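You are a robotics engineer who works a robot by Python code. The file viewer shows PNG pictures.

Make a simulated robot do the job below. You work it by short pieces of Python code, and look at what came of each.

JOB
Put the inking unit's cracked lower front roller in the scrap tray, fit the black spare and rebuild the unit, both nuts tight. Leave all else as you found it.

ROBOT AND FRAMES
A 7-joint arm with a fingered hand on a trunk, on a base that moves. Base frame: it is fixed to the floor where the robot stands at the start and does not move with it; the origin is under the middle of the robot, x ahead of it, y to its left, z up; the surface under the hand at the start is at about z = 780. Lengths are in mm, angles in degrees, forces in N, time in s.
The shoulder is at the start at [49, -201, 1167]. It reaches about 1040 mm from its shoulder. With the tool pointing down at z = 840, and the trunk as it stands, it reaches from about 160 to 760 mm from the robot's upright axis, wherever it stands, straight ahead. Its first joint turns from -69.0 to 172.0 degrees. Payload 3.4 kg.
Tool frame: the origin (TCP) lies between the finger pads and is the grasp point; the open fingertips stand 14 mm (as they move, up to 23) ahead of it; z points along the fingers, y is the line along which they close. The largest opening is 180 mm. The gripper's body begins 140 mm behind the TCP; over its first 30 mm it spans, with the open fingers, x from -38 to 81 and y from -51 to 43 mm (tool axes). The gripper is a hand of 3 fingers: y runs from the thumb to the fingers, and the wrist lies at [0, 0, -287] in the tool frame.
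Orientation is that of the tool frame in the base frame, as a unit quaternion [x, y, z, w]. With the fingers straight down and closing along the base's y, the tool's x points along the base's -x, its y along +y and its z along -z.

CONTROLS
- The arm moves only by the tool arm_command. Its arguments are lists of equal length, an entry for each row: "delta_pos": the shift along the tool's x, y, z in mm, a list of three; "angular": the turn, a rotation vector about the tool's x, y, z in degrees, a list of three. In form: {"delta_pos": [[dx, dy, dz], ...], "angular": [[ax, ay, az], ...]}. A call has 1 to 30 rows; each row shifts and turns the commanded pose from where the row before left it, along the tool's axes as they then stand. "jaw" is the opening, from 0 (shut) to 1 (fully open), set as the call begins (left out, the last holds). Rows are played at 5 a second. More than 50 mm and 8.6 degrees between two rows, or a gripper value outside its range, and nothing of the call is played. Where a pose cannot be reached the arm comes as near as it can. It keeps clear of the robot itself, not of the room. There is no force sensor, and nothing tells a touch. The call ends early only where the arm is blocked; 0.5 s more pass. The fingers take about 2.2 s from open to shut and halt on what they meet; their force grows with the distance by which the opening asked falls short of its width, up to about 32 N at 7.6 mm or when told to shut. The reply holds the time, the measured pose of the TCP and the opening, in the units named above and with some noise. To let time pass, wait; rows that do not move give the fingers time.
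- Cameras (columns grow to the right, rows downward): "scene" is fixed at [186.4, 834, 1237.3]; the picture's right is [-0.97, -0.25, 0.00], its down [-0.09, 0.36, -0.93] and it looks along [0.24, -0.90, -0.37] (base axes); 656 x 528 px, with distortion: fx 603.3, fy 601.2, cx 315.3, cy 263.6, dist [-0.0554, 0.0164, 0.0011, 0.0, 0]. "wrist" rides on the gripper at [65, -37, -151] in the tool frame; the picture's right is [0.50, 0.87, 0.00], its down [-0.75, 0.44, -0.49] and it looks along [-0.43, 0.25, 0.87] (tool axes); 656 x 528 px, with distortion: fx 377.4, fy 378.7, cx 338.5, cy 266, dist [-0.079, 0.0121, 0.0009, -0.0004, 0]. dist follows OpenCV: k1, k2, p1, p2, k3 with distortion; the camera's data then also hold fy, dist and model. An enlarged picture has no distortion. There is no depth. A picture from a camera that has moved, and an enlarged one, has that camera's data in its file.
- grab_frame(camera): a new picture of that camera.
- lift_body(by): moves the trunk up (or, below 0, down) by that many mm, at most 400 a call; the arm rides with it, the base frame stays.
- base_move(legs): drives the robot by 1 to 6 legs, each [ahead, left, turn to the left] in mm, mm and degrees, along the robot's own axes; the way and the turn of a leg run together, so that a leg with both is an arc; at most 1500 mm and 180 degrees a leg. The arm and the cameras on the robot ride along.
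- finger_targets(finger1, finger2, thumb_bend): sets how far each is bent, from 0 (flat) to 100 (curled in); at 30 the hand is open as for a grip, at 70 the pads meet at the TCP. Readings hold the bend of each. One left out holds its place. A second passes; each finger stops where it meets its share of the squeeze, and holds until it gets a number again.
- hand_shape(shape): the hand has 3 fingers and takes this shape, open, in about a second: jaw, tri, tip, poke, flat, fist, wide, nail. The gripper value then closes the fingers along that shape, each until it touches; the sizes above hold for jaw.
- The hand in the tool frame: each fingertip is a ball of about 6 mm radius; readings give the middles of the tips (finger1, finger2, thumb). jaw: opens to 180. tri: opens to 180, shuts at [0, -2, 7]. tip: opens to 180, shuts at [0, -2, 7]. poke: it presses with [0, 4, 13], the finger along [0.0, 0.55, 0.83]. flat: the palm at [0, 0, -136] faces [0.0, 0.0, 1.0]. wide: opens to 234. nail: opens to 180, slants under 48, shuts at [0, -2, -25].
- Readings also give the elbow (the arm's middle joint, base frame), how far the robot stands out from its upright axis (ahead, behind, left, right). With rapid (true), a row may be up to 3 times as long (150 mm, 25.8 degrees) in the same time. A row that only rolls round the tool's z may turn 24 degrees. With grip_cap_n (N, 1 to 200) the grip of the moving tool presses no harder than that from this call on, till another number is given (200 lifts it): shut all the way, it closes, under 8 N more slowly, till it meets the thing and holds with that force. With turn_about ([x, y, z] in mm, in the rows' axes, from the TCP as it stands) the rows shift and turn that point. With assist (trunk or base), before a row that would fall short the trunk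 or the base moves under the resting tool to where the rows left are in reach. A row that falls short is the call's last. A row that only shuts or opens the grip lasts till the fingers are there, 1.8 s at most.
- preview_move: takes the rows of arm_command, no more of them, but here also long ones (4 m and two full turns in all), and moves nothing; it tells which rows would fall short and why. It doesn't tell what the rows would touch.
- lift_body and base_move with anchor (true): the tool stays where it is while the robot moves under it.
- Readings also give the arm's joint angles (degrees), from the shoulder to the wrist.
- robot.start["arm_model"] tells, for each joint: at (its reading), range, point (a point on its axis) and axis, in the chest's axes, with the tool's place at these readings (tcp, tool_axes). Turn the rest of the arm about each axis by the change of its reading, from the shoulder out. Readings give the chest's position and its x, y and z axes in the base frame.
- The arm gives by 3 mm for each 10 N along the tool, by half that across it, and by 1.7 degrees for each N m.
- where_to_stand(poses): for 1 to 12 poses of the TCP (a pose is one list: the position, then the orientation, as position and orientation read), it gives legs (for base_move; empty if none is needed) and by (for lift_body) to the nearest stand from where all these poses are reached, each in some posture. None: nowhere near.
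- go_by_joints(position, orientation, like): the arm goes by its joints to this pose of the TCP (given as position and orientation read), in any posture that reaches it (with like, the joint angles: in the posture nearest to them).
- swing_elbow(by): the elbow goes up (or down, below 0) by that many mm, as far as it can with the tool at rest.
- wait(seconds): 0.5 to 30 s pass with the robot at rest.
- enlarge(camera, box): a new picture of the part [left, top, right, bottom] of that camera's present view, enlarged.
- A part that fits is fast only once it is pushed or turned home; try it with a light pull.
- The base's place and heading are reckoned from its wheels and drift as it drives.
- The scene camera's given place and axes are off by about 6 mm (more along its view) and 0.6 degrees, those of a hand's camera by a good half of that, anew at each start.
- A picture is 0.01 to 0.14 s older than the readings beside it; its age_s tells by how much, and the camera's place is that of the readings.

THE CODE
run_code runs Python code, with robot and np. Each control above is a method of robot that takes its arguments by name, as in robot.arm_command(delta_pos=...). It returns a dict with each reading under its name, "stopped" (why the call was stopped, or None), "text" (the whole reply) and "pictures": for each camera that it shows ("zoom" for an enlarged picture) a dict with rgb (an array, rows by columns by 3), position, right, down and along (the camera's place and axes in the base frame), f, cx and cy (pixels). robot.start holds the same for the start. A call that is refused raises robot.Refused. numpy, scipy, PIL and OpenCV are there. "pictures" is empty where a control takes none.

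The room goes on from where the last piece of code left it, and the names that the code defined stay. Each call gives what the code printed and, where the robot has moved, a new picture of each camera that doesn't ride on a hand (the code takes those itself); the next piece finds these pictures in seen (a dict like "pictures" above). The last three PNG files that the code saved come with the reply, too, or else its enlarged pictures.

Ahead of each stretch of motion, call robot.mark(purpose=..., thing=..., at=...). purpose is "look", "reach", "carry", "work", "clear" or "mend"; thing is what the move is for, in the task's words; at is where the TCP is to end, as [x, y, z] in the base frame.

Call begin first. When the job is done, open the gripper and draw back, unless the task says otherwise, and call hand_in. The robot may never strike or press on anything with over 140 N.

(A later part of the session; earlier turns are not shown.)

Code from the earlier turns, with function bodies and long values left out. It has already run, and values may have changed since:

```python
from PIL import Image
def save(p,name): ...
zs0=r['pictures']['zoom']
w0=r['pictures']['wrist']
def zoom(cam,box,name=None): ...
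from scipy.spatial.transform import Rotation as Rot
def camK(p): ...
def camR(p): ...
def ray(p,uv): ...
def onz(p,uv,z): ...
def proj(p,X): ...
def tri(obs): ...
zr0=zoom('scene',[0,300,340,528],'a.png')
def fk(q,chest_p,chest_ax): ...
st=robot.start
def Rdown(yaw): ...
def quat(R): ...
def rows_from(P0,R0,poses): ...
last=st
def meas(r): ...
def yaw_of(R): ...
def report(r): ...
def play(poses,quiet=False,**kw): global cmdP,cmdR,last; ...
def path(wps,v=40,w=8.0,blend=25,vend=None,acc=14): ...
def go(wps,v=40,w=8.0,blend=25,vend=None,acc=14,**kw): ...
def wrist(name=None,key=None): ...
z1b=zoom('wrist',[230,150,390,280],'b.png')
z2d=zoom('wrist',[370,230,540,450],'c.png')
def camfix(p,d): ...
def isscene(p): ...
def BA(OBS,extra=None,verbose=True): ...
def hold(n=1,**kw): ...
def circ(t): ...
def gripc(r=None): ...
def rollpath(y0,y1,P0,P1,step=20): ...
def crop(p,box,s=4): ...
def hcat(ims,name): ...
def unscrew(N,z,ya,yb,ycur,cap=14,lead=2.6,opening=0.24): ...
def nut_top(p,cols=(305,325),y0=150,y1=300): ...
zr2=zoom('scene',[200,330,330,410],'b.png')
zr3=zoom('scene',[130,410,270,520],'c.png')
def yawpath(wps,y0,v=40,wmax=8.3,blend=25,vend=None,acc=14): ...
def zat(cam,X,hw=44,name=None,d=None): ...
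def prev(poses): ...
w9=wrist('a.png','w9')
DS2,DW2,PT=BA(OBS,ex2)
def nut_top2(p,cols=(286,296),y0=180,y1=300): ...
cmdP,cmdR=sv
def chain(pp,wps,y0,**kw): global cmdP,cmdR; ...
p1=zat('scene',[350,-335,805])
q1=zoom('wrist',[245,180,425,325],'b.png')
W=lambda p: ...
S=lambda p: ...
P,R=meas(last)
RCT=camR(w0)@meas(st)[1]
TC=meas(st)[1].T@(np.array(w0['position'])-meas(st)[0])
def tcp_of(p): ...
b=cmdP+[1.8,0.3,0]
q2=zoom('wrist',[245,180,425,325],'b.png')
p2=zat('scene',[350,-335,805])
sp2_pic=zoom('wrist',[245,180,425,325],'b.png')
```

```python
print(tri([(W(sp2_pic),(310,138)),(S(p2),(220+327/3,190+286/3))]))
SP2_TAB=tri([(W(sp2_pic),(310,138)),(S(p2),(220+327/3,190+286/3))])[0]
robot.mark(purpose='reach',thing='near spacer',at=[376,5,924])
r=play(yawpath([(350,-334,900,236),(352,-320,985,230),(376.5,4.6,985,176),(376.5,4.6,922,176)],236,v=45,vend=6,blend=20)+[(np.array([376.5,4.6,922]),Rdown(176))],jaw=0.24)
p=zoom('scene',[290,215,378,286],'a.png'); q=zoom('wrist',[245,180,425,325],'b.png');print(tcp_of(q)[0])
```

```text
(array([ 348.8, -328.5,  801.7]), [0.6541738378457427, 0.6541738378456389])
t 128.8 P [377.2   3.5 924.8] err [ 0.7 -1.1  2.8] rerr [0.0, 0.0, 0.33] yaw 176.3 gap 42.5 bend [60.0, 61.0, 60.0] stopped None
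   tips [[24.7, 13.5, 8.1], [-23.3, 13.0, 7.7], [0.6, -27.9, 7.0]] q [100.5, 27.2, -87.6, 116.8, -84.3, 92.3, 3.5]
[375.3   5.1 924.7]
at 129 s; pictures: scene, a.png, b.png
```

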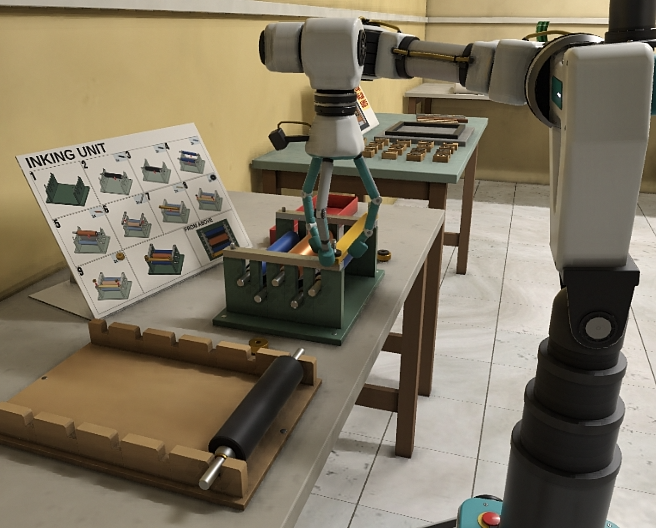

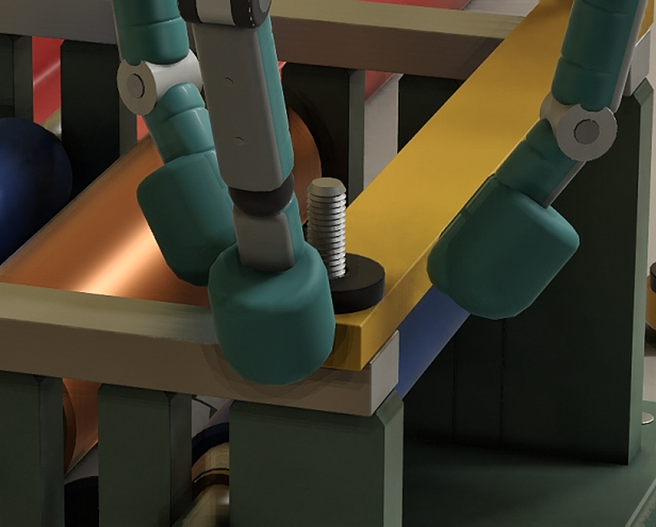

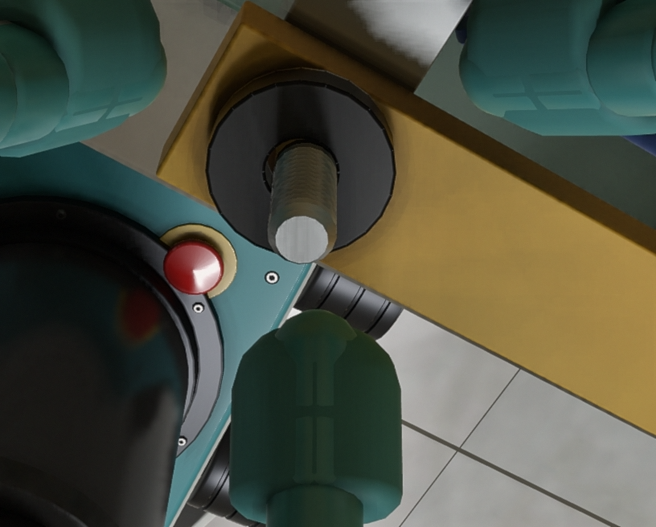

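```python
r=play([(cmdP+[-0.4,0.8,-0.3],cmdR)]*1,jaw=0.0,grip_cap_n=8); r=hold(1); gripc()
q1=zoom('wrist',[245,180,425,325],'a.png')
robot.mark(purpose='carry',thing='near spacer',at=[470,90,809])
r=play([(cmdP+[0,0,d],cmdR) for d in (3,7,13)]); gripc()
p1=zoom('scene',[290,215,378,286],'c.png'); q2=zoom('wrist',[245,180,425,325],'b.png')
```

```text
t 130.4 P [376.1   4.1 925.1] err [ 0.  -1.3  3.4] rerr [0.11, -0.12, 0.45] yaw 176.4 gap 23.7 bend [66.0, 65.0, 65.0] stopped None
   tips [[14.1, 6.6, 6.4], [-15.4, 8.3, 5.4], [0.5, -14.5, 6.2]] q [100.5, 27.0, -87.5, 116.6, -84.2, 92.3, 3.5]
t 131.0 P [376.2   4.3 925.2] err [ 0.1 -1.1  3.5] rerr [0.11, -0.12, 0.33] yaw 176.3 gap 23.0 bend [66.0, 65.0, 65.0] stopped None
   tips [[14.1, 6.6, 6.4], [-15.4, 8.3, 5.4], [0.5, -14.5, 6.2]] q [100.5, 27.0, -87.5, 116.6, -84.2, 92.3, 3.5]
   grip centre tool [-1.   1.4  6. ] r 16.0 base [375.1   3.  919.2]
t 132.2 P [375.1   5.9 935.4] err [-1.   0.5  0.7] rerr [0.11, -0.12, 0.33] yaw 176.3 gap 21.3 bend [66.0, 65.0, 65.0] stopped None
   tips [[14.1, 6.6, 6.4], [-14.5, 9.4, 6.5], [-0.3, -14.0, 5.7]] q [101.4, 26.8, -86.7, 116.4, -83.0, 93.1, 3.6]
   grip centre tool [-0.8  1.7  6.2] r 15.7 base [374.2   4.3 929.2]
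at 132 s; pictures: scene, a.png, c.png, b.png
```

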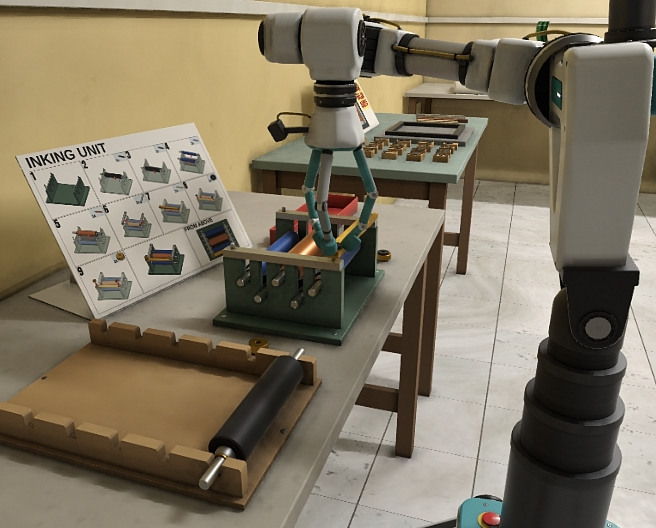

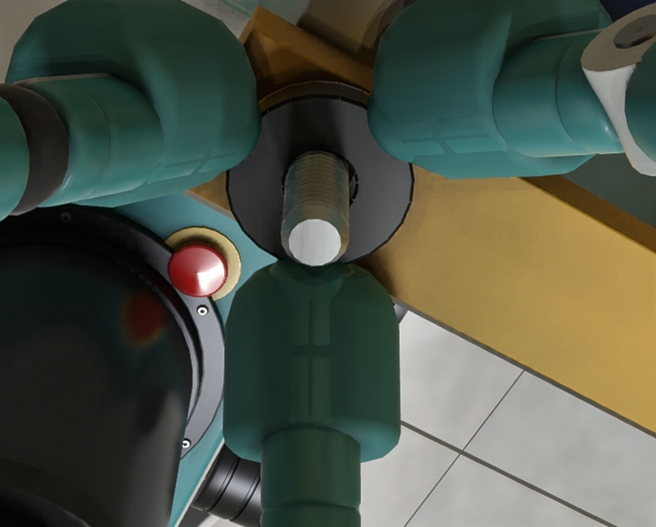

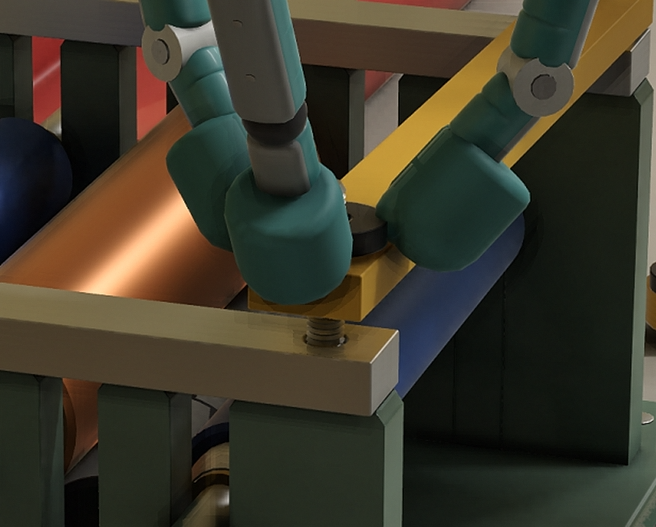

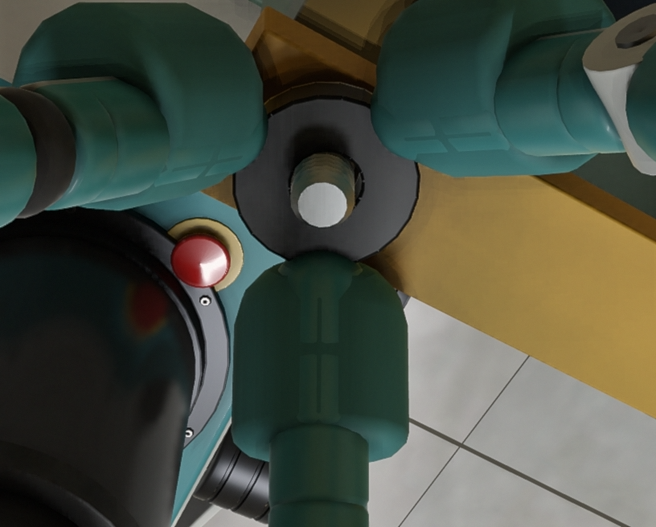

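```python
robot.mark(purpose='mend',thing='near spacer',at=[376,5,927])
b=np.r_[cmdP[:2],0]
r=play([(b+[0,0,z],cmdR) for z in (929,924.5,923,923)])
r=play([(b+[0,0,z],cmdR) for z in (923,923,924.5,925.7,925.7)],jaw=0.19)
p1=zoom('scene',[290,215,378,286],'a.png');q=zoom('wrist',[245,180,425,325],'b.png');print(tcp_of(q)[0])
```

```text
t 133.1 P [377.    6.5 927. ] err [0.9 1.1 4. ] rerr [-0.0, -0.11, 0.33] yaw 176.3 gap 21.2 bend [66.0, 65.0, 65.0] stopped None
   tips [[14.5, 6.1, 7.0], [-14.1, 7.7, 7.0], [-0.3, -14.0, 5.7]] q [100.5, 26.7, -87.3, 116.5, -84.2, 92.6, 3.7]
t 135.2 P [376.9   6.7 926.9] err [0.8 1.3 1.2] rerr [0.11, -0.12, 0.45] yaw 176.4 gap 34.6 bend [62.0, 63.0, 62.0] stopped None
   tips [[20.2, 11.6, 6.8], [-19.5, 10.9, 7.2], [0.2, -24.1, 7.3]] q [100.6, 26.8, -87.2, 116.5, -84.0, 92.6, 3.6]
[376.    8.6 927.2]
at 135 s; pictures: scene, a.png, b.png
```

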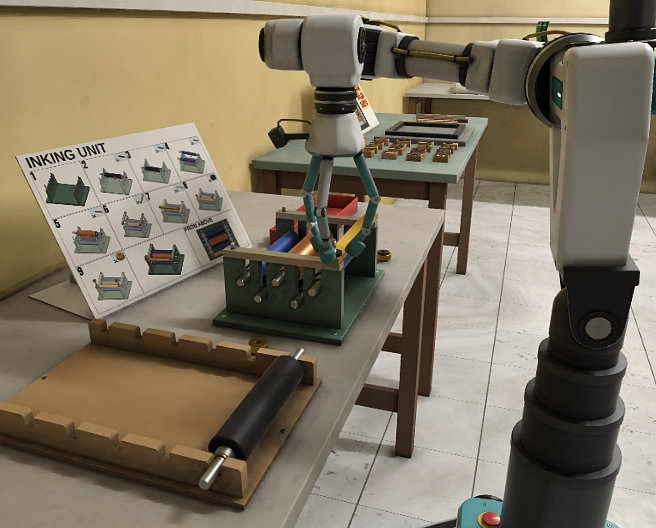

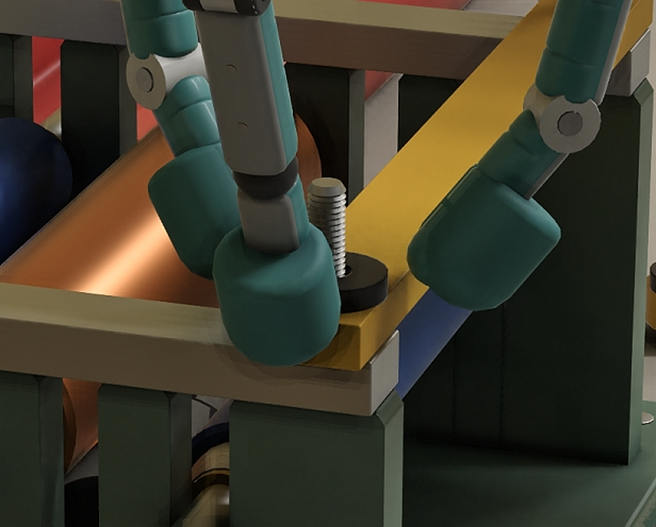

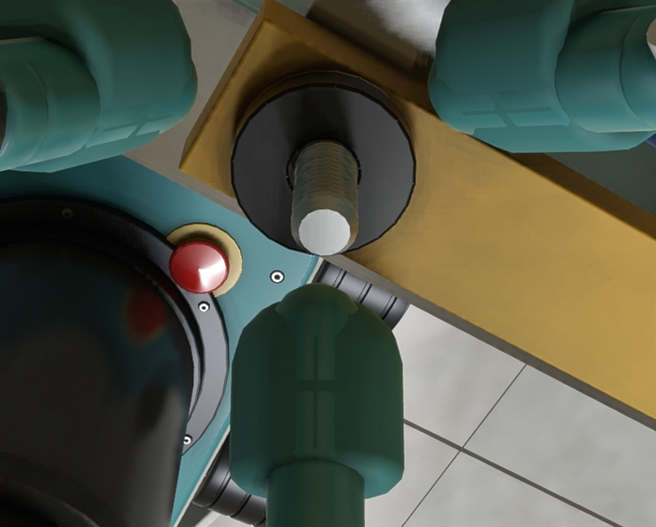

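```python
r=play([(cmdP+[0,-0.8,-0.2],cmdR)]*4,jaw=0.0,grip_cap_n=8); gripc()
robot.mark(purpose='carry',thing='near spacer',at=[470,90,809])
r=play([(cmdP+[0,0,d],cmdR) for d in (3,7,11)]); gripc()
p1=zoom('scene',[290,215,378,286],'c.png'); q2=zoom('wrist',[245,180,425,325],'b.png')
```

```text
t 137.2 P [374.7   4.4 926.9] err [-1.4 -0.2  1.4] rerr [0.11, -0.0, 0.45] yaw 176.4 gap 19.9 bend [66.0, 66.0, 66.0] stopped None
   tips [[15.3, 7.9, 7.4], [-13.6, 8.4, 7.4], [-0.5, -14.0, 5.4]] q [100.6, 26.9, -87.2, 116.7, -84.0, 92.6, 3.6]
   grip centre tool [0.7 1.8 6.7] r 15.8 base [375.3   2.6 920.2]
t 138.2 P [375.6   4.3 936.6] err [-0.5 -0.3  0.1] rerr [-0.0, -0.11, 0.33] yaw 176.3 gap 16.5 bend [67.0, 68.0, 67.0] stopped None
   tips [[10.2, 7.1, 6.6], [-8.7, 5.8, 5.8], [0.1, -11.0, 6.1]] q [101.3, 26.9, -86.5, 116.5, -83.0, 93.3, 3.7]
   grip centre tool [1.2 0.3 6.2] r 11.3 base [376.8   4.  930.4]
at 138 s; pictures: scene, c.png, b.png
```

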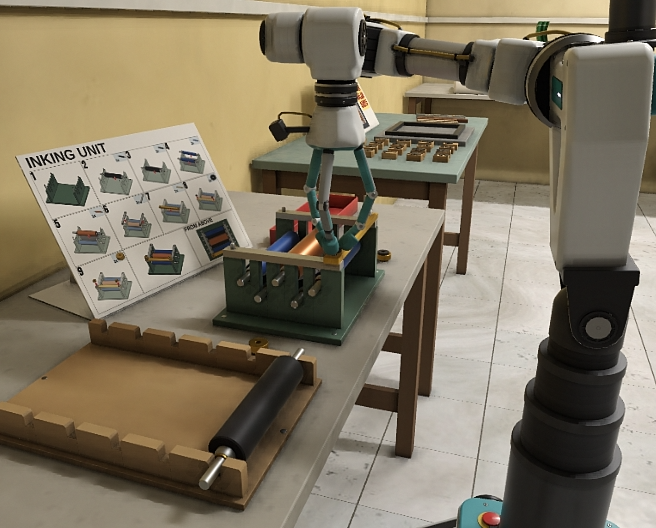

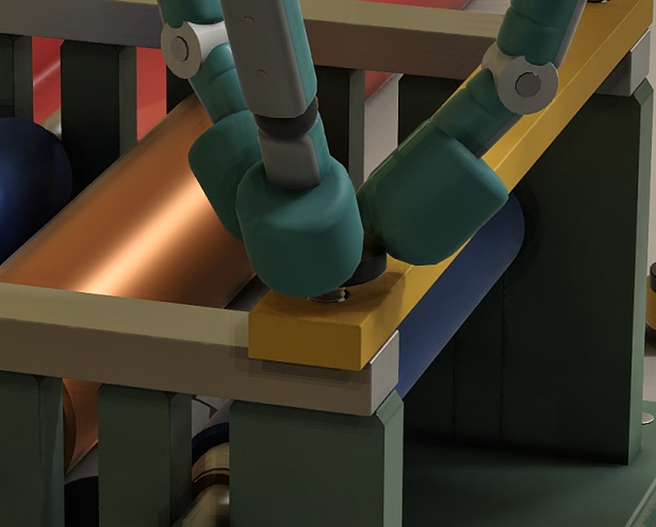

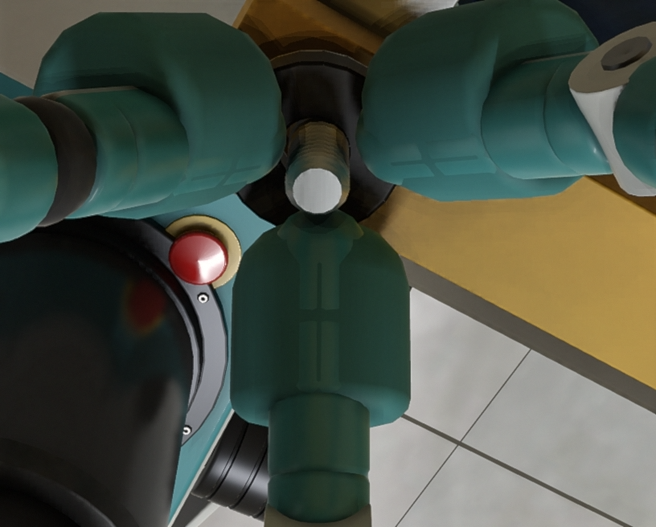

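```python
robot.mark(purpose='mend',thing='near spacer',at=[376,5,926])
b=np.r_[cmdP[:2],0]
r=play([(b+[0,0,z],cmdR) for z in (933,928,924.5,922.8,922.8)],jaw=0.19)
p1=zoom('scene',[290,215,378,286],'a.png');q=zoom('wrist',[245,180,425,325],'b.png');print(tcp_of(q)[0])
```

```text
t 139.3 P [375.7   5.8 926.9] err [-0.4  1.2  4.1] rerr [-0.0, -0.11, 0.45] yaw 176.4 gap 35.3 bend [62.0, 62.0, 62.0] stopped None
   tips [[21.3, 12.3, 7.9], [-21.1, 11.9, 6.6], [0.2, -23.8, 7.9]] q [100.3, 26.8, -87.2, 116.6, -84.3, 92.7, 3.6]
[376.1   6.7 926.7]
at 139 s; pictures: scene, a.png, b.png
```

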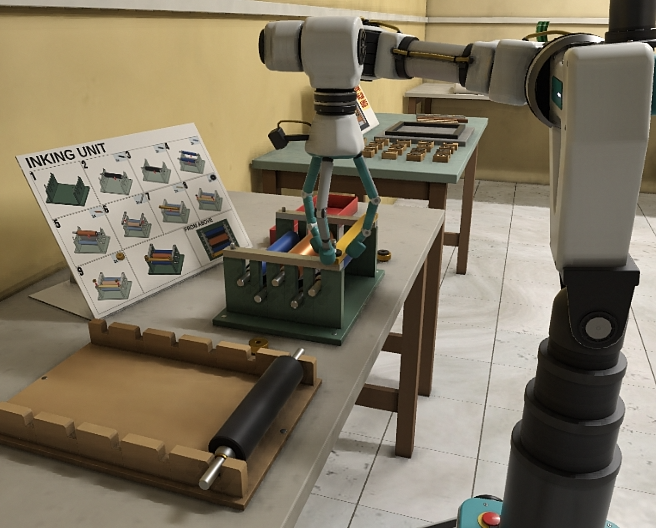

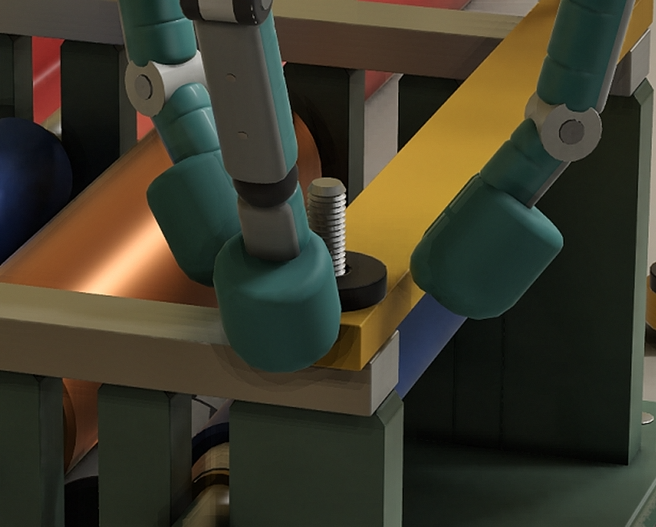

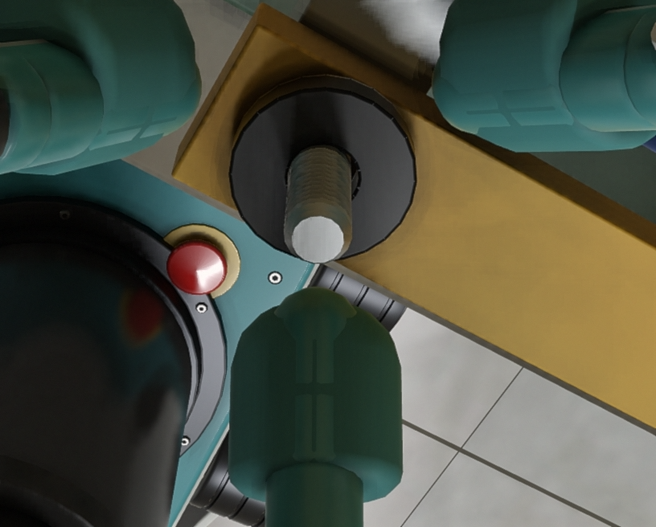

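```python
r=play([(cmdP+[0,-0.3,-0.6],cmdR)]*5,jaw=0.0,grip_cap_n=5); gripc()
q1=zoom('wrist',[245,180,425,325],'a.png')
robot.mark(purpose='carry',thing='near spacer',at=[470,90,809])
r=play([(cmdP+[0,0,d],cmdR) for d in (3,6,9)]); gripc()
p1=zoom('scene',[290,215,378,286],'c.png'); q2=zoom('wrist',[245,180,425,325],'b.png')
```

```text
t 141.2 P [375.5   5.5 927.3] err [-0.6  1.2  5.1] rerr [0.11, -0.12, 0.45] yaw 176.4 gap 21.0 bend [66.0, 66.0, 65.0] stopped None
   tips [[13.8, 8.1, 6.9], [-14.0, 8.1, 6.7], [-0.3, -15.2, 6.6]] q [100.3, 27.0, -87.2, 116.6, -84.3, 92.6, 3.5]
   grip centre tool [-0.1  0.6  6.7] r 15.8 base [375.4   4.9 920.6]
t 142.2 P [376.5   6.7 933.9] err [0.4 2.4 2.7] rerr [0.11, -0.12, 0.45] yaw 176.4 gap 21.8 bend [65.0, 66.0, 65.0] stopped None
   tips [[15.3, 7.8, 7.4], [-14.0, 8.1, 6.7], [-0.2, -16.0, 6.6]] q [100.9, 26.8, -86.6, 116.6, -83.5, 93.1, 3.7]
   grip centre tool [0.6 0.4 6.9] r 16.5 base [377.1   6.2 927. ]
at 142 s; pictures: scene, a.png, c.png, b.png
```

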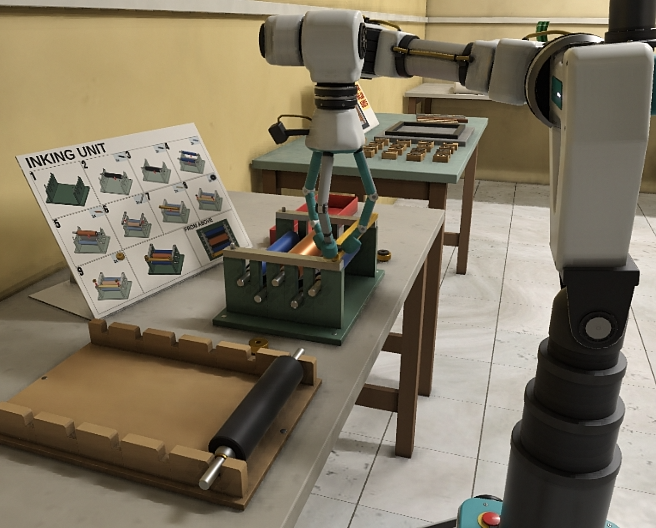

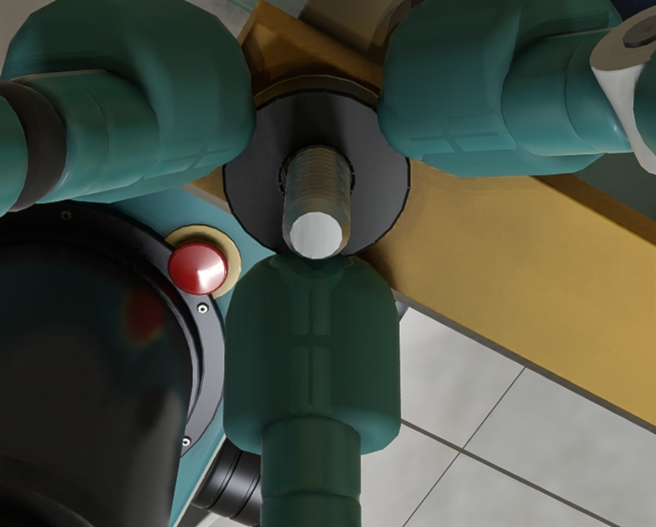

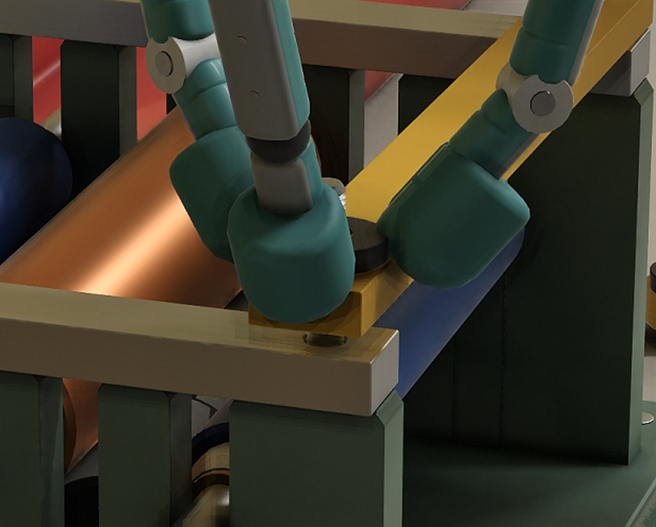

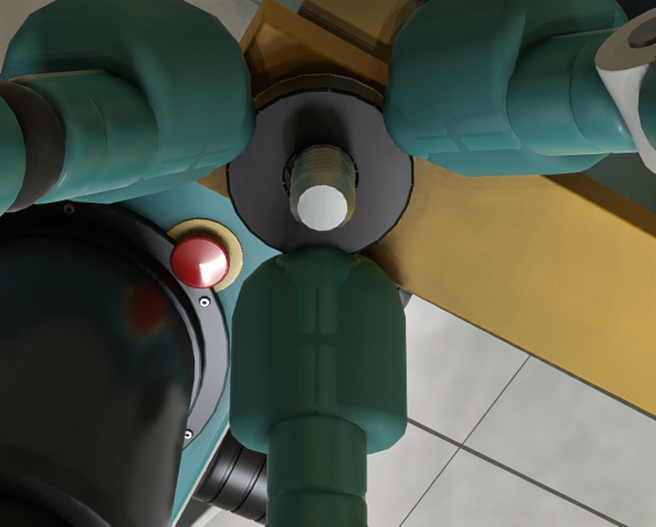

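```python
robot.mark(purpose='mend',thing='near spacer',at=[376,5,933])
b=cmdP+[0,-0.7,0]
r=play([(b,Rdown(y)) for y in (173,169,165,161)],jaw=0.0,grip_cap_n=7); gripc()
p1=zoom('scene',[290,215,378,286],'c.png'); q2=zoom('wrist',[245,180,425,325],'b.png')
```

```text
t 143.6 P [376.8   4.  932.3] err [0.7 0.4 1.1] rerr [-0.13, -0.09, 0.13] yaw 161.1 gap 22.1 bend [65.0, 67.0, 65.0] stopped None
   tips [[15.9, 5.1, 7.0], [-11.6, 7.7, 6.7], [-0.2, -16.0, 6.6]] q [102.3, 27.0, -87.9, 116.7, -82.8, 92.1, 18.8]
   grip centre tool [ 1.5 -0.6  6.8] r 15.5 base [378.4   4.1 925.5]
at 144 s; pictures: scene, c.png, b.png
```

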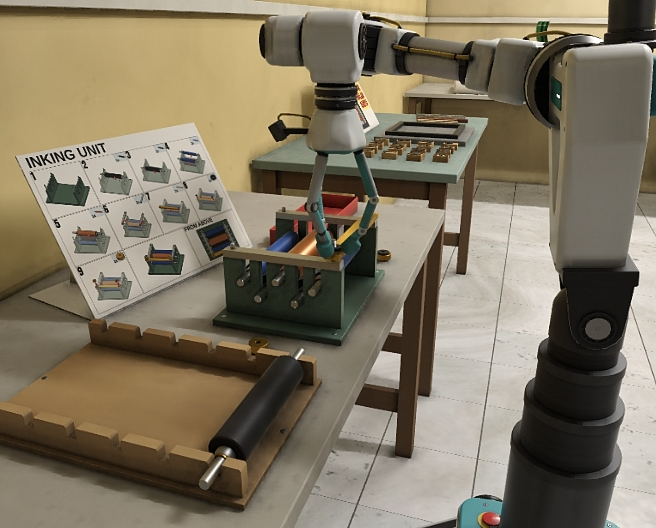

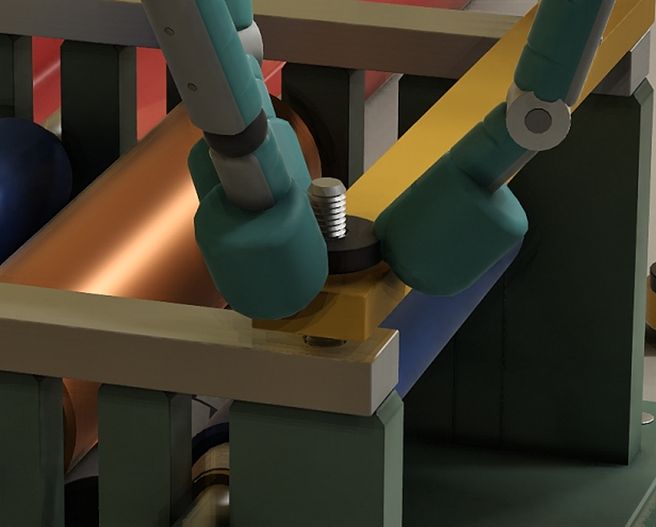

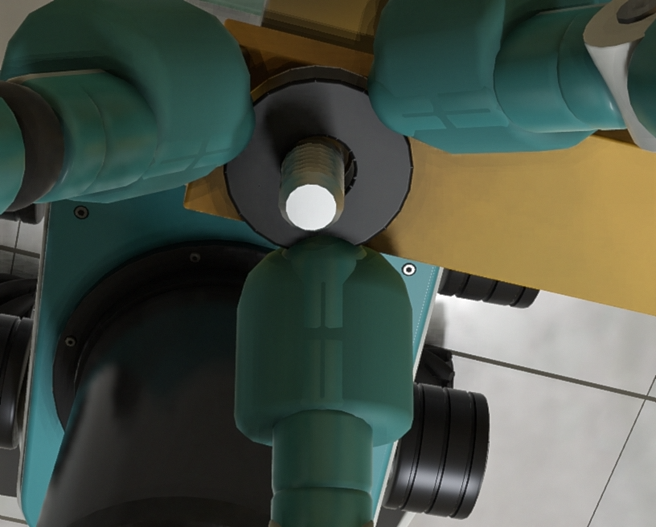

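```python
r=play([(cmdP+[0,0,0.8],Rdown(y)) for y in (157,152,147,143)]); gripc()
p1=zoom('scene',[290,215,378,286],'c.png'); q2=zoom('wrist',[245,180,425,325],'b.png')
```

```text
t 145.0 P [375.6   3.5 933.8] err [-0.5 -0.1  1.8] rerr [-0.07, -0.22, 0.02] yaw 143.0 gap 20.8 bend [66.0, 66.0, 65.0] stopped None
   tips [[15.0, 5.2, 6.2], [-11.6, 7.7, 6.7], [-0.2, -16.0, 6.6]] q [102.8, 27.0, -88.3, 116.7, -82.5, 91.8, 36.9]
   grip centre tool [ 1.  -0.8  6.5] r 15.2 base [376.9   3.5 927.3]
at 145 s; pictures: scene, c.png, b.png
```

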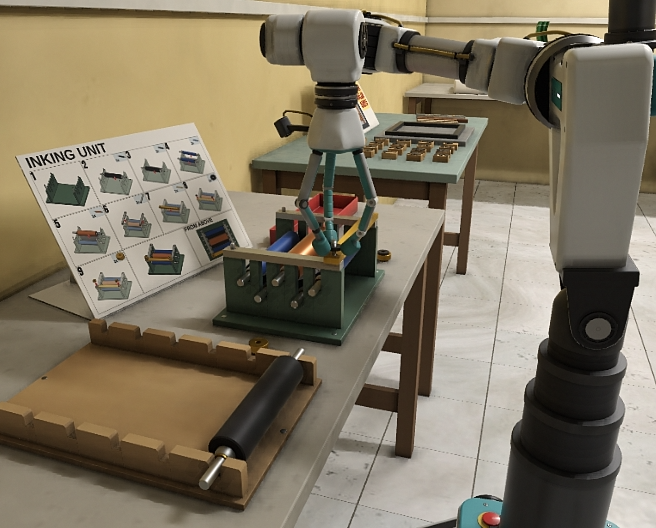

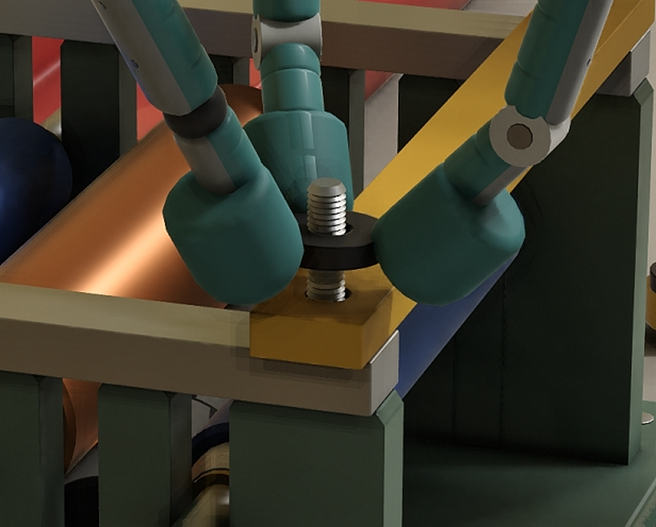

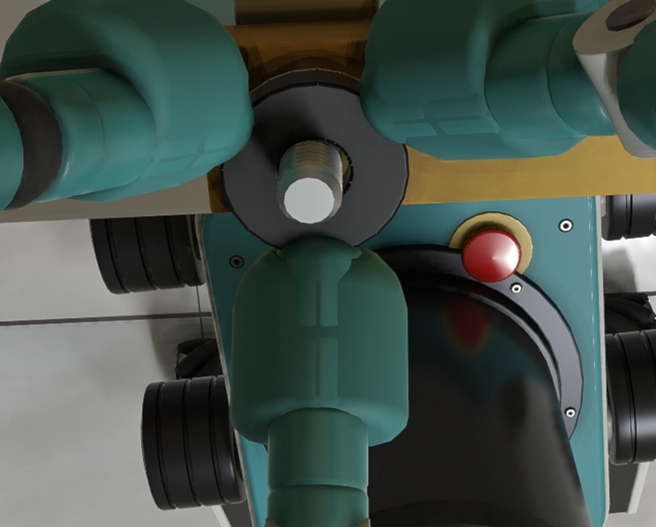

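```python
pn=zat('scene',[470,89,800],name='c.png')
robot.mark(purpose='carry',thing='near spacer',at=[470,90,809])
pp=[(cmdP+[0,0,d],cmdR) for d in (5,12,22)]
r=play(chain(pp,[(462,86,962,141),(470,90,880,141),(470,90,818,141)],143,v=35,vend=6,blend=20)); gripc()
p1=zat('scene',[470,89,800],name='a.png'); q1=zoom('wrist',[245,150,425,295],'b.png');print(tcp_of(q1)[0])
```

```text
t 148.1 P [468.   91.4 817.9] err [-2.   1.4 -0.1] rerr [0.0, 0.0, 0.1] yaw 141.1 gap 22.3 bend [66.0, 67.0, 65.0] stopped None
   tips [[17.3, 3.9, 5.8], [-11.6, 8.4, 7.1], [-0.2, -16.0, 6.6]] q [93.3, 13.4, -95.9, 92.1, -92.8, 83.8, 28.0]
   grip centre tool [ 1.9 -0.2  6.5] r 16.0 base [469.6  90.4 811.4]
[469.4  92.8 818.7]
at 148 s; pictures: scene, c.png, a.png, b.png
```

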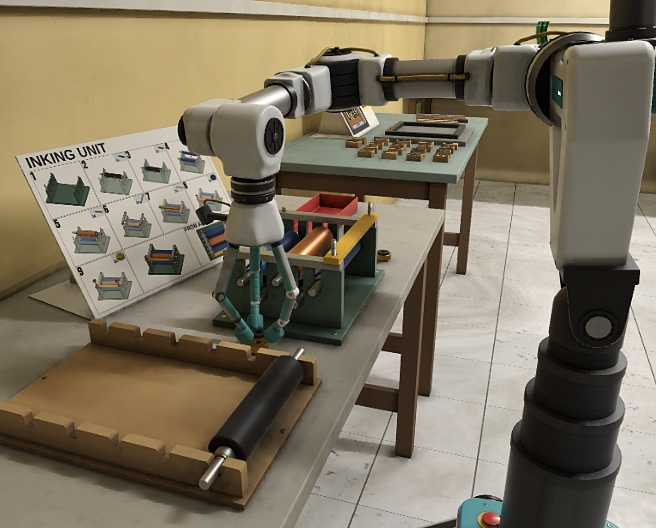

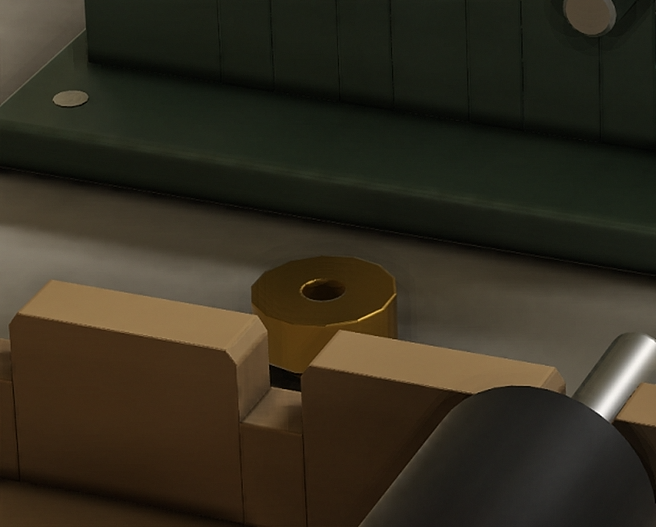

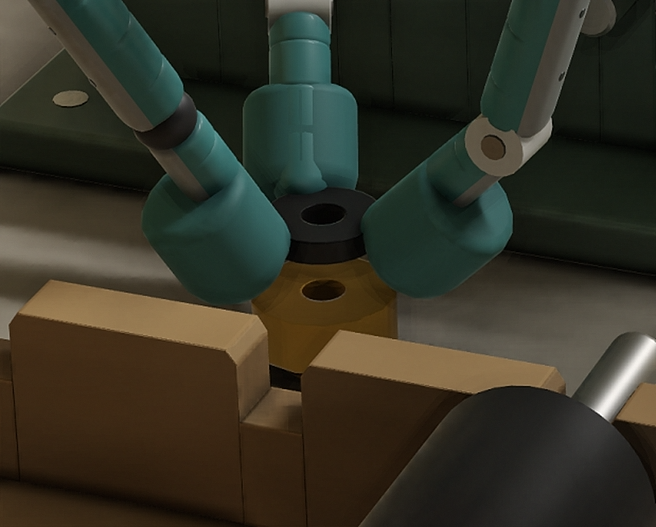

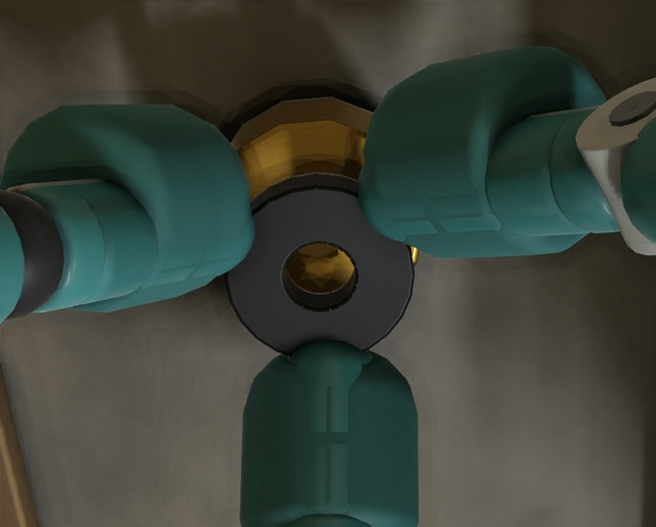

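```python
a=tri([(W(q1),(320,272)),(S(p1),(324,214))]);b=tri([(W(q1),(316,220)),(S(p1),(323,290))]);print(a,b,a[0]-b[0])
d=b[0]-a[0]
b0=cmdP+[d[0],d[1],0]
r=play([(b0+[0,0,-k],cmdR) for k in (5,9,11,11)])
p2=zat('scene',[470,89,800],name='a.png');q2=zoom('wrist',[245,180,425,325],'b.png');print(tcp_of(q2)[0])
```

```text
(array([469.6,  91.2, 812.6]), [0.5340833162460261, 0.534083316246083]) (array([470.2,  91.8, 795.4]), [0.5144846190113305, 0.5144846190113276]) [-0.6 -0.6 17.1]
t 149.1 P [467.9  90.9 809.5] err [-2.7  0.3  2.5] rerr [0.0, 0.0, 0.1] yaw 141.1 gap 21.1 bend [66.0, 67.0, 65.0] stopped None
   tips [[16.3, 4.0, 7.4], [-10.9, 7.7, 6.2], [-0.2, -16.0, 6.6]] q [92.5, 13.3, -96.4, 91.7, -93.5, 83.2, 27.8]
[470.4  92.9 810.5]
at 149 s; pictures: scene, a.png, b.png
```

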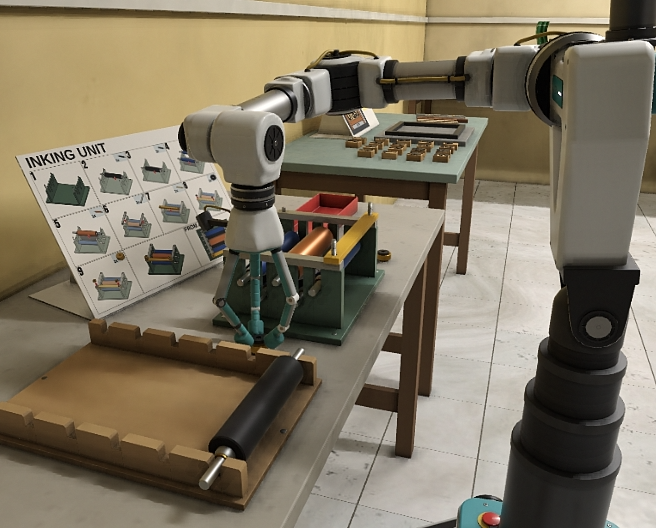

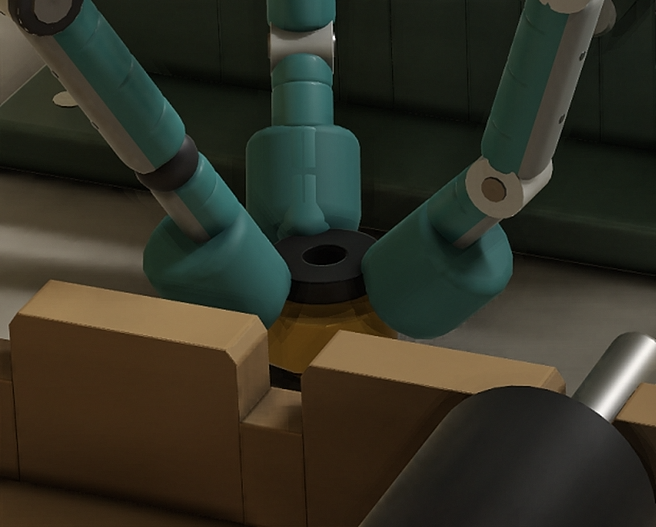

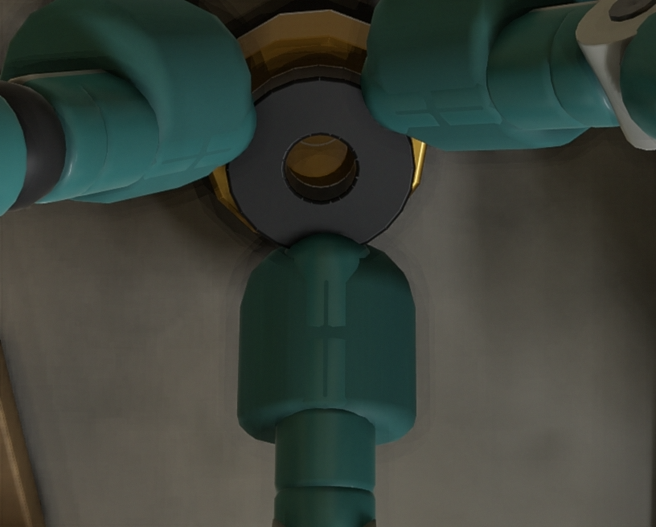

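```python
r=play([(cmdP+[0,0,-2.7],cmdR)]*3)
p2=zat('scene',[470,89,800]);q2=zoom('wrist',[245,180,425,325]);print(tcp_of(q2)[0]); sp1_held=(p2,q2)
robot.mark(purpose='clear',thing='near spacer',at=[470,90,900])
r=hold(1,jaw=0.22)
p3=zat('scene',[470,89,800]);sp1_pic=zoom('wrist',[245,180,425,325],'b.png');print(tcp_of(sp1_pic)[0]); sp1_scene=p3
hcat([crop(p,(220,180,440,380),3) for p in (p2,p3)],'a.png')
```

```text
t 149.8 P [468.8  91.9 810.1] err [-1.8  1.3  5.8] rerr [0.11, -0.04, 0.1] yaw 141.1 gap 21.7 bend [66.0, 67.0, 65.0] stopped None
   tips [[16.3, 4.0, 7.4], [-11.0, 8.6, 5.4], [-0.3, -15.0, 6.6]] q [92.4, 13.3, -96.4, 91.7, -93.5, 83.1, 27.8]
[469.9  92.8 809.8]
t 151.2 P [468.9  90.9 804.8] err [-1.7  0.3  0.5] rerr [-0.15, -0.07, 0.1] yaw 141.1 gap 42.3 bend [61.0, 61.0, 61.0] stopped None
   tips [[23.6, 12.9, 6.4], [-23.5, 12.0, 7.2], [0.2, -25.8, 7.3]] q [92.3, 13.3, -96.5, 91.8, -93.8, 83.0, 27.9]
[469.5  92.3 807.1]
at 151 s; pictures: scene, b.png, a.png
```

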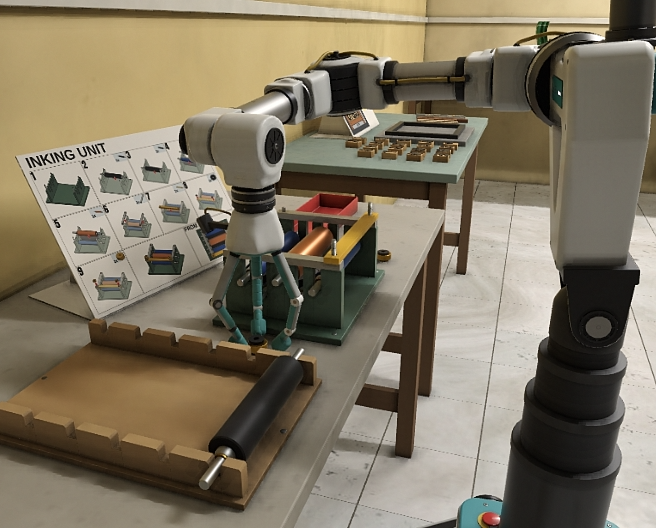

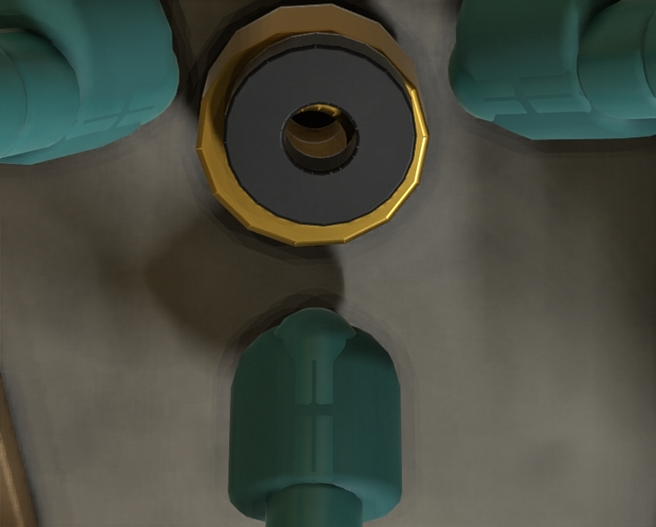

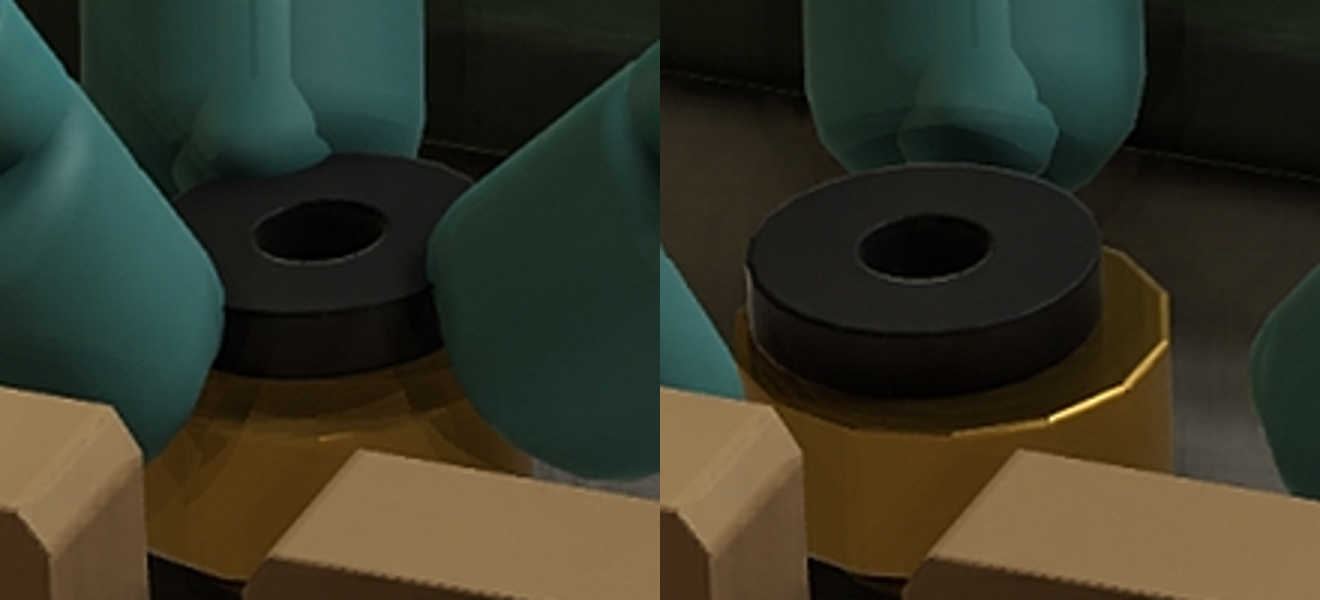

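```python
SP1_TAB=tri([(W(sp1_pic),(320,136)),(S(sp1_scene),(220+(925-660)/3,180+247/3))]);print(SP1_TAB);SP1_TAB=SP1_TAB[0]
UY=-3.97
UO=np.array([368.6,-104.7,0]);UR=Rot.from_euler('z',UY,degrees=True).as_matrix()
def U(u,v,z): return UO+UR@np.array([u,v,z],float)
def toU(X): return UR.T@(np.array(X,float)-UO)
def onv(p,uv,v):
    o,d=ray(p,uv);o=toU(o);d=UR.T@d;return o+d*(v-o[1])/d[1]
for k in ('stud1','stud2','pinL','pinR'): print(k,toU(PT[k]))
zs1=zoom('scene',[220,250,330,338],'a.png')
for n,uv in dict(rb=(144,319),rk=(197,368),cu=(252,317),fk=(311,385),fb=(365,349)).items(): print(n,onv(S(zs0),uv,139))
print('cu end',toU(tri([(S(zs0),(252,317)),(W(z1b),(517,126))])[0]),'rb end',toU(tri([(S(zs0),(144,319)),(W(z1b),(372,323))])[0]))
# silhouettes in w9 (camera near u=+36)
print(toU(W(w9)['position']))
def tang(p,uv,u0,z0):
    o,d=ray(p,uv);o=toU(o);d=UR.T@d;n=np.array([d[2],-d[0]]);n/=np.linalg.norm(n);return float(n@(np.array([u0,z0])-o[[0,2]]))
Image.fromarray(w9['rgb']).crop((150,0,440,300)).resize((870,900),Image.BICUBIC).save('b.png')
```

```text
(array([473.4,  90.3, 800.6]), [0.22016075651625802, 0.2201607565163214])
stud1 [ -0.2 109.9 937.7]
stud2 [   0.2 -109.8  937. ]
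pinL [169.6 109.6 911.2]
pinR [ 169.8 -110.8  911.8]
rb [144.5 139.  858.4]
rk [115.6 139.  835.1]
cu [ 84.4 139.  868.1]
fk [ 53.1 139.  835.3]
fb [ 24.4 139.  859.5]
cu end [ 84.8 138.1 867.7] rb end [145.2 138.8 858.4]
[  38.2  -32.3 1159.2]
at 151 s; pictures: a.png, b.png
```

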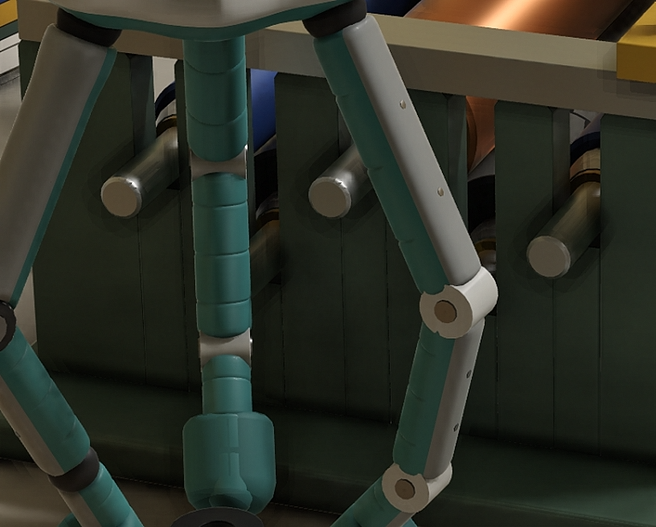

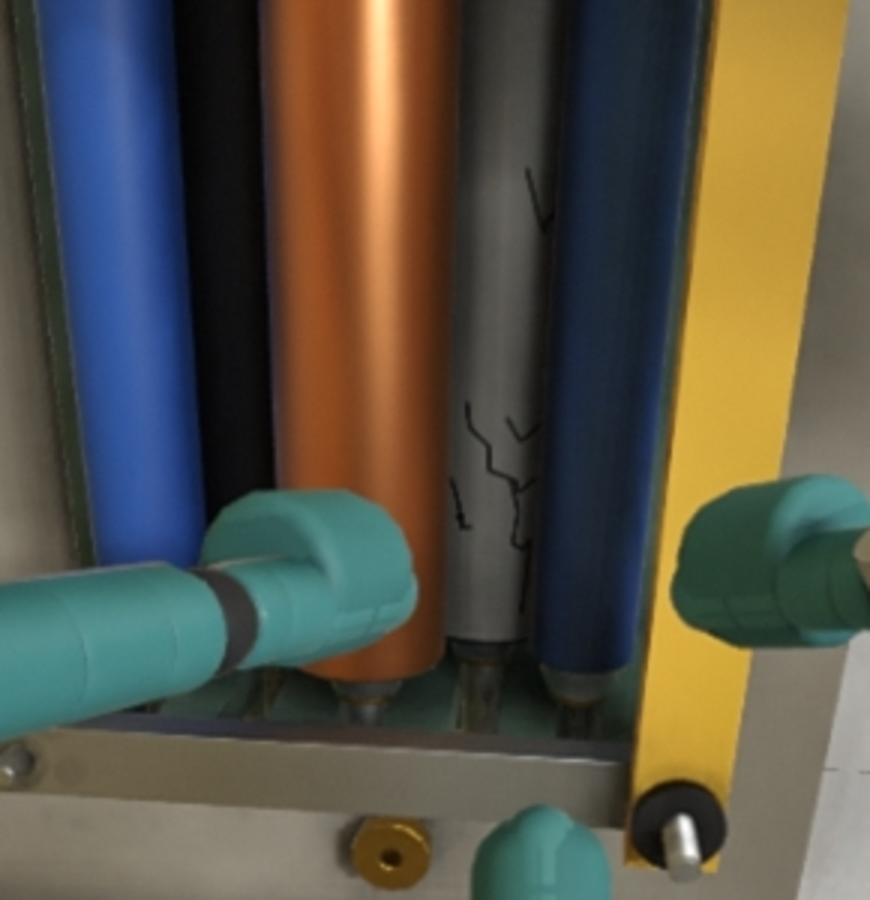

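```python
c=lambda x,y:(150+(x+.5)/3-.5,(y+.5)/3-.5)
for n,(u0,z0),e in [('cu',(85,868),(270,452)),('fb',(25,859),(550,683)),('rb',(145,859),(62,188))]:
    print(n,[round(tang(W(w9),c(x,300),u0,z0),1) for x in e])
# spare
A=np.array([390.7,136.4,817.4]);B=np.array([410.3,413.8,818.])
A=tri([(W(z2d),(200,95)),(S(zr2),(514,166))]);B=tri([(W(z2d),(421,462)),(S(zr3),(346,356))]);print(A,B);A=A[0];B=B[0]
def linedist(p,uv,A,B):
    o,d=ray(p,uv);n=np.cross(d,B-A);n/=np.linalg.norm(n);return float(n@(A-o))
print('spare r',[round(linedist(W(z2d),uv,A,B),1) for uv in [(250,280),(335,240)]],[round(linedist(S(zr0),uv,A,B),1) for uv in [(470,245),(545,275)]],'len',np.linalg.norm(B-A),'yaw',np.degrees(np.arctan2(-(B-A)[0],(B-A)[1])))
print('body end cu',toU(onz(W(w9),c(372,681),891)),'fb',toU(onz(W(w9),c(580,674),875)),'fk',toU(onz(W(w9),c(490,641),857)))
print('yellow edges',[toU(onz(W(w9),c(*uv),913.3)) for uv in [(690,300),(803,300),(628,865),(716,872)]])
print('grey edges',[toU(onz(W(z1b),uv,903.3)) for uv in [(121,443),(199,486),(410,0),(532,0)]])
```

```text
cu [19.8, -23.3]
fb [13.1, -19.6]
rb [13.7, -16.4]
(array([389. , 136.2, 817.7]), [0.3443068604810876, 0.3443068604811688]) (array([408.8, 414.5, 816.5]), [0.1978307412234995, 0.19783074122324645])
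spare r [-25.0, 19.0] [-25.1, 24.0] len 279.0002935830521 yaw -4.059987216370507
body end cu [ 78.2  87.1 891. ] fb [ 24.1  88.5 875. ] fk [ 49.5  87.7 857. ]
yellow edges [array([  9.9, -11.2, 913.3]), array([-13.1, -13.1, 913.3]), array([  9.7, 124.3, 913.3]), array([-13.4, 125. , 913.3])]
grey edges [array([182.7,  99.6, 903.3]), array([182.7, 119.1, 903.3]), array([ 68.8, 100. , 903.3]), array([ 56. , 119. , 903.3])]
at 151 s; pictures: none, as the robot has not moved
```

```python
RO=np.array([398.8,274.3,0]);RRk=Rot.from_euler('z',-4.06,degrees=True).as_matrix()
def K(u,v,z): return RO+RRk@np.array([u,v,z],float)
def toK(X): return RRk.T@(np.array(X,float)-RO)
YB=90+UY
g=U(-8.5,0,913)
robot.mark(purpose='reach',thing='yellow bar',at=g.tolist())
r=play(yawpath([(470,90,880,141),(465,80,980,125),(g[0],g[1],975,YB),(*g,YB)],141,v=45,vend=7,blend=20)+[(g,Rdown(YB))],jaw=0.32)
yb0=wrist('b.png'); p=zoom('scene',[290,180,410,276],'a.png'); print(toU(tcp_of(yb0)[0]))
```

```text
t 154.4 P [ 360.8 -103.3  914.2] err [0.7 0.8 1.2] rerr [-0.09, -0.24, 0.16] yaw 86.2 gap 59.4 bend [57.0, 57.0, 57.0] stopped None
   tips [[29.8, 17.8, 6.9], [-31.0, 17.8, 6.5], [-0.1, -35.7, 7.5]] q [102.6, 45.8, -91.7, 127.4, -84.4, 90.0, 85.4]
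[ -7.    2.3 916.6]
at 154 s; pictures: scene, b.png, a.png
```

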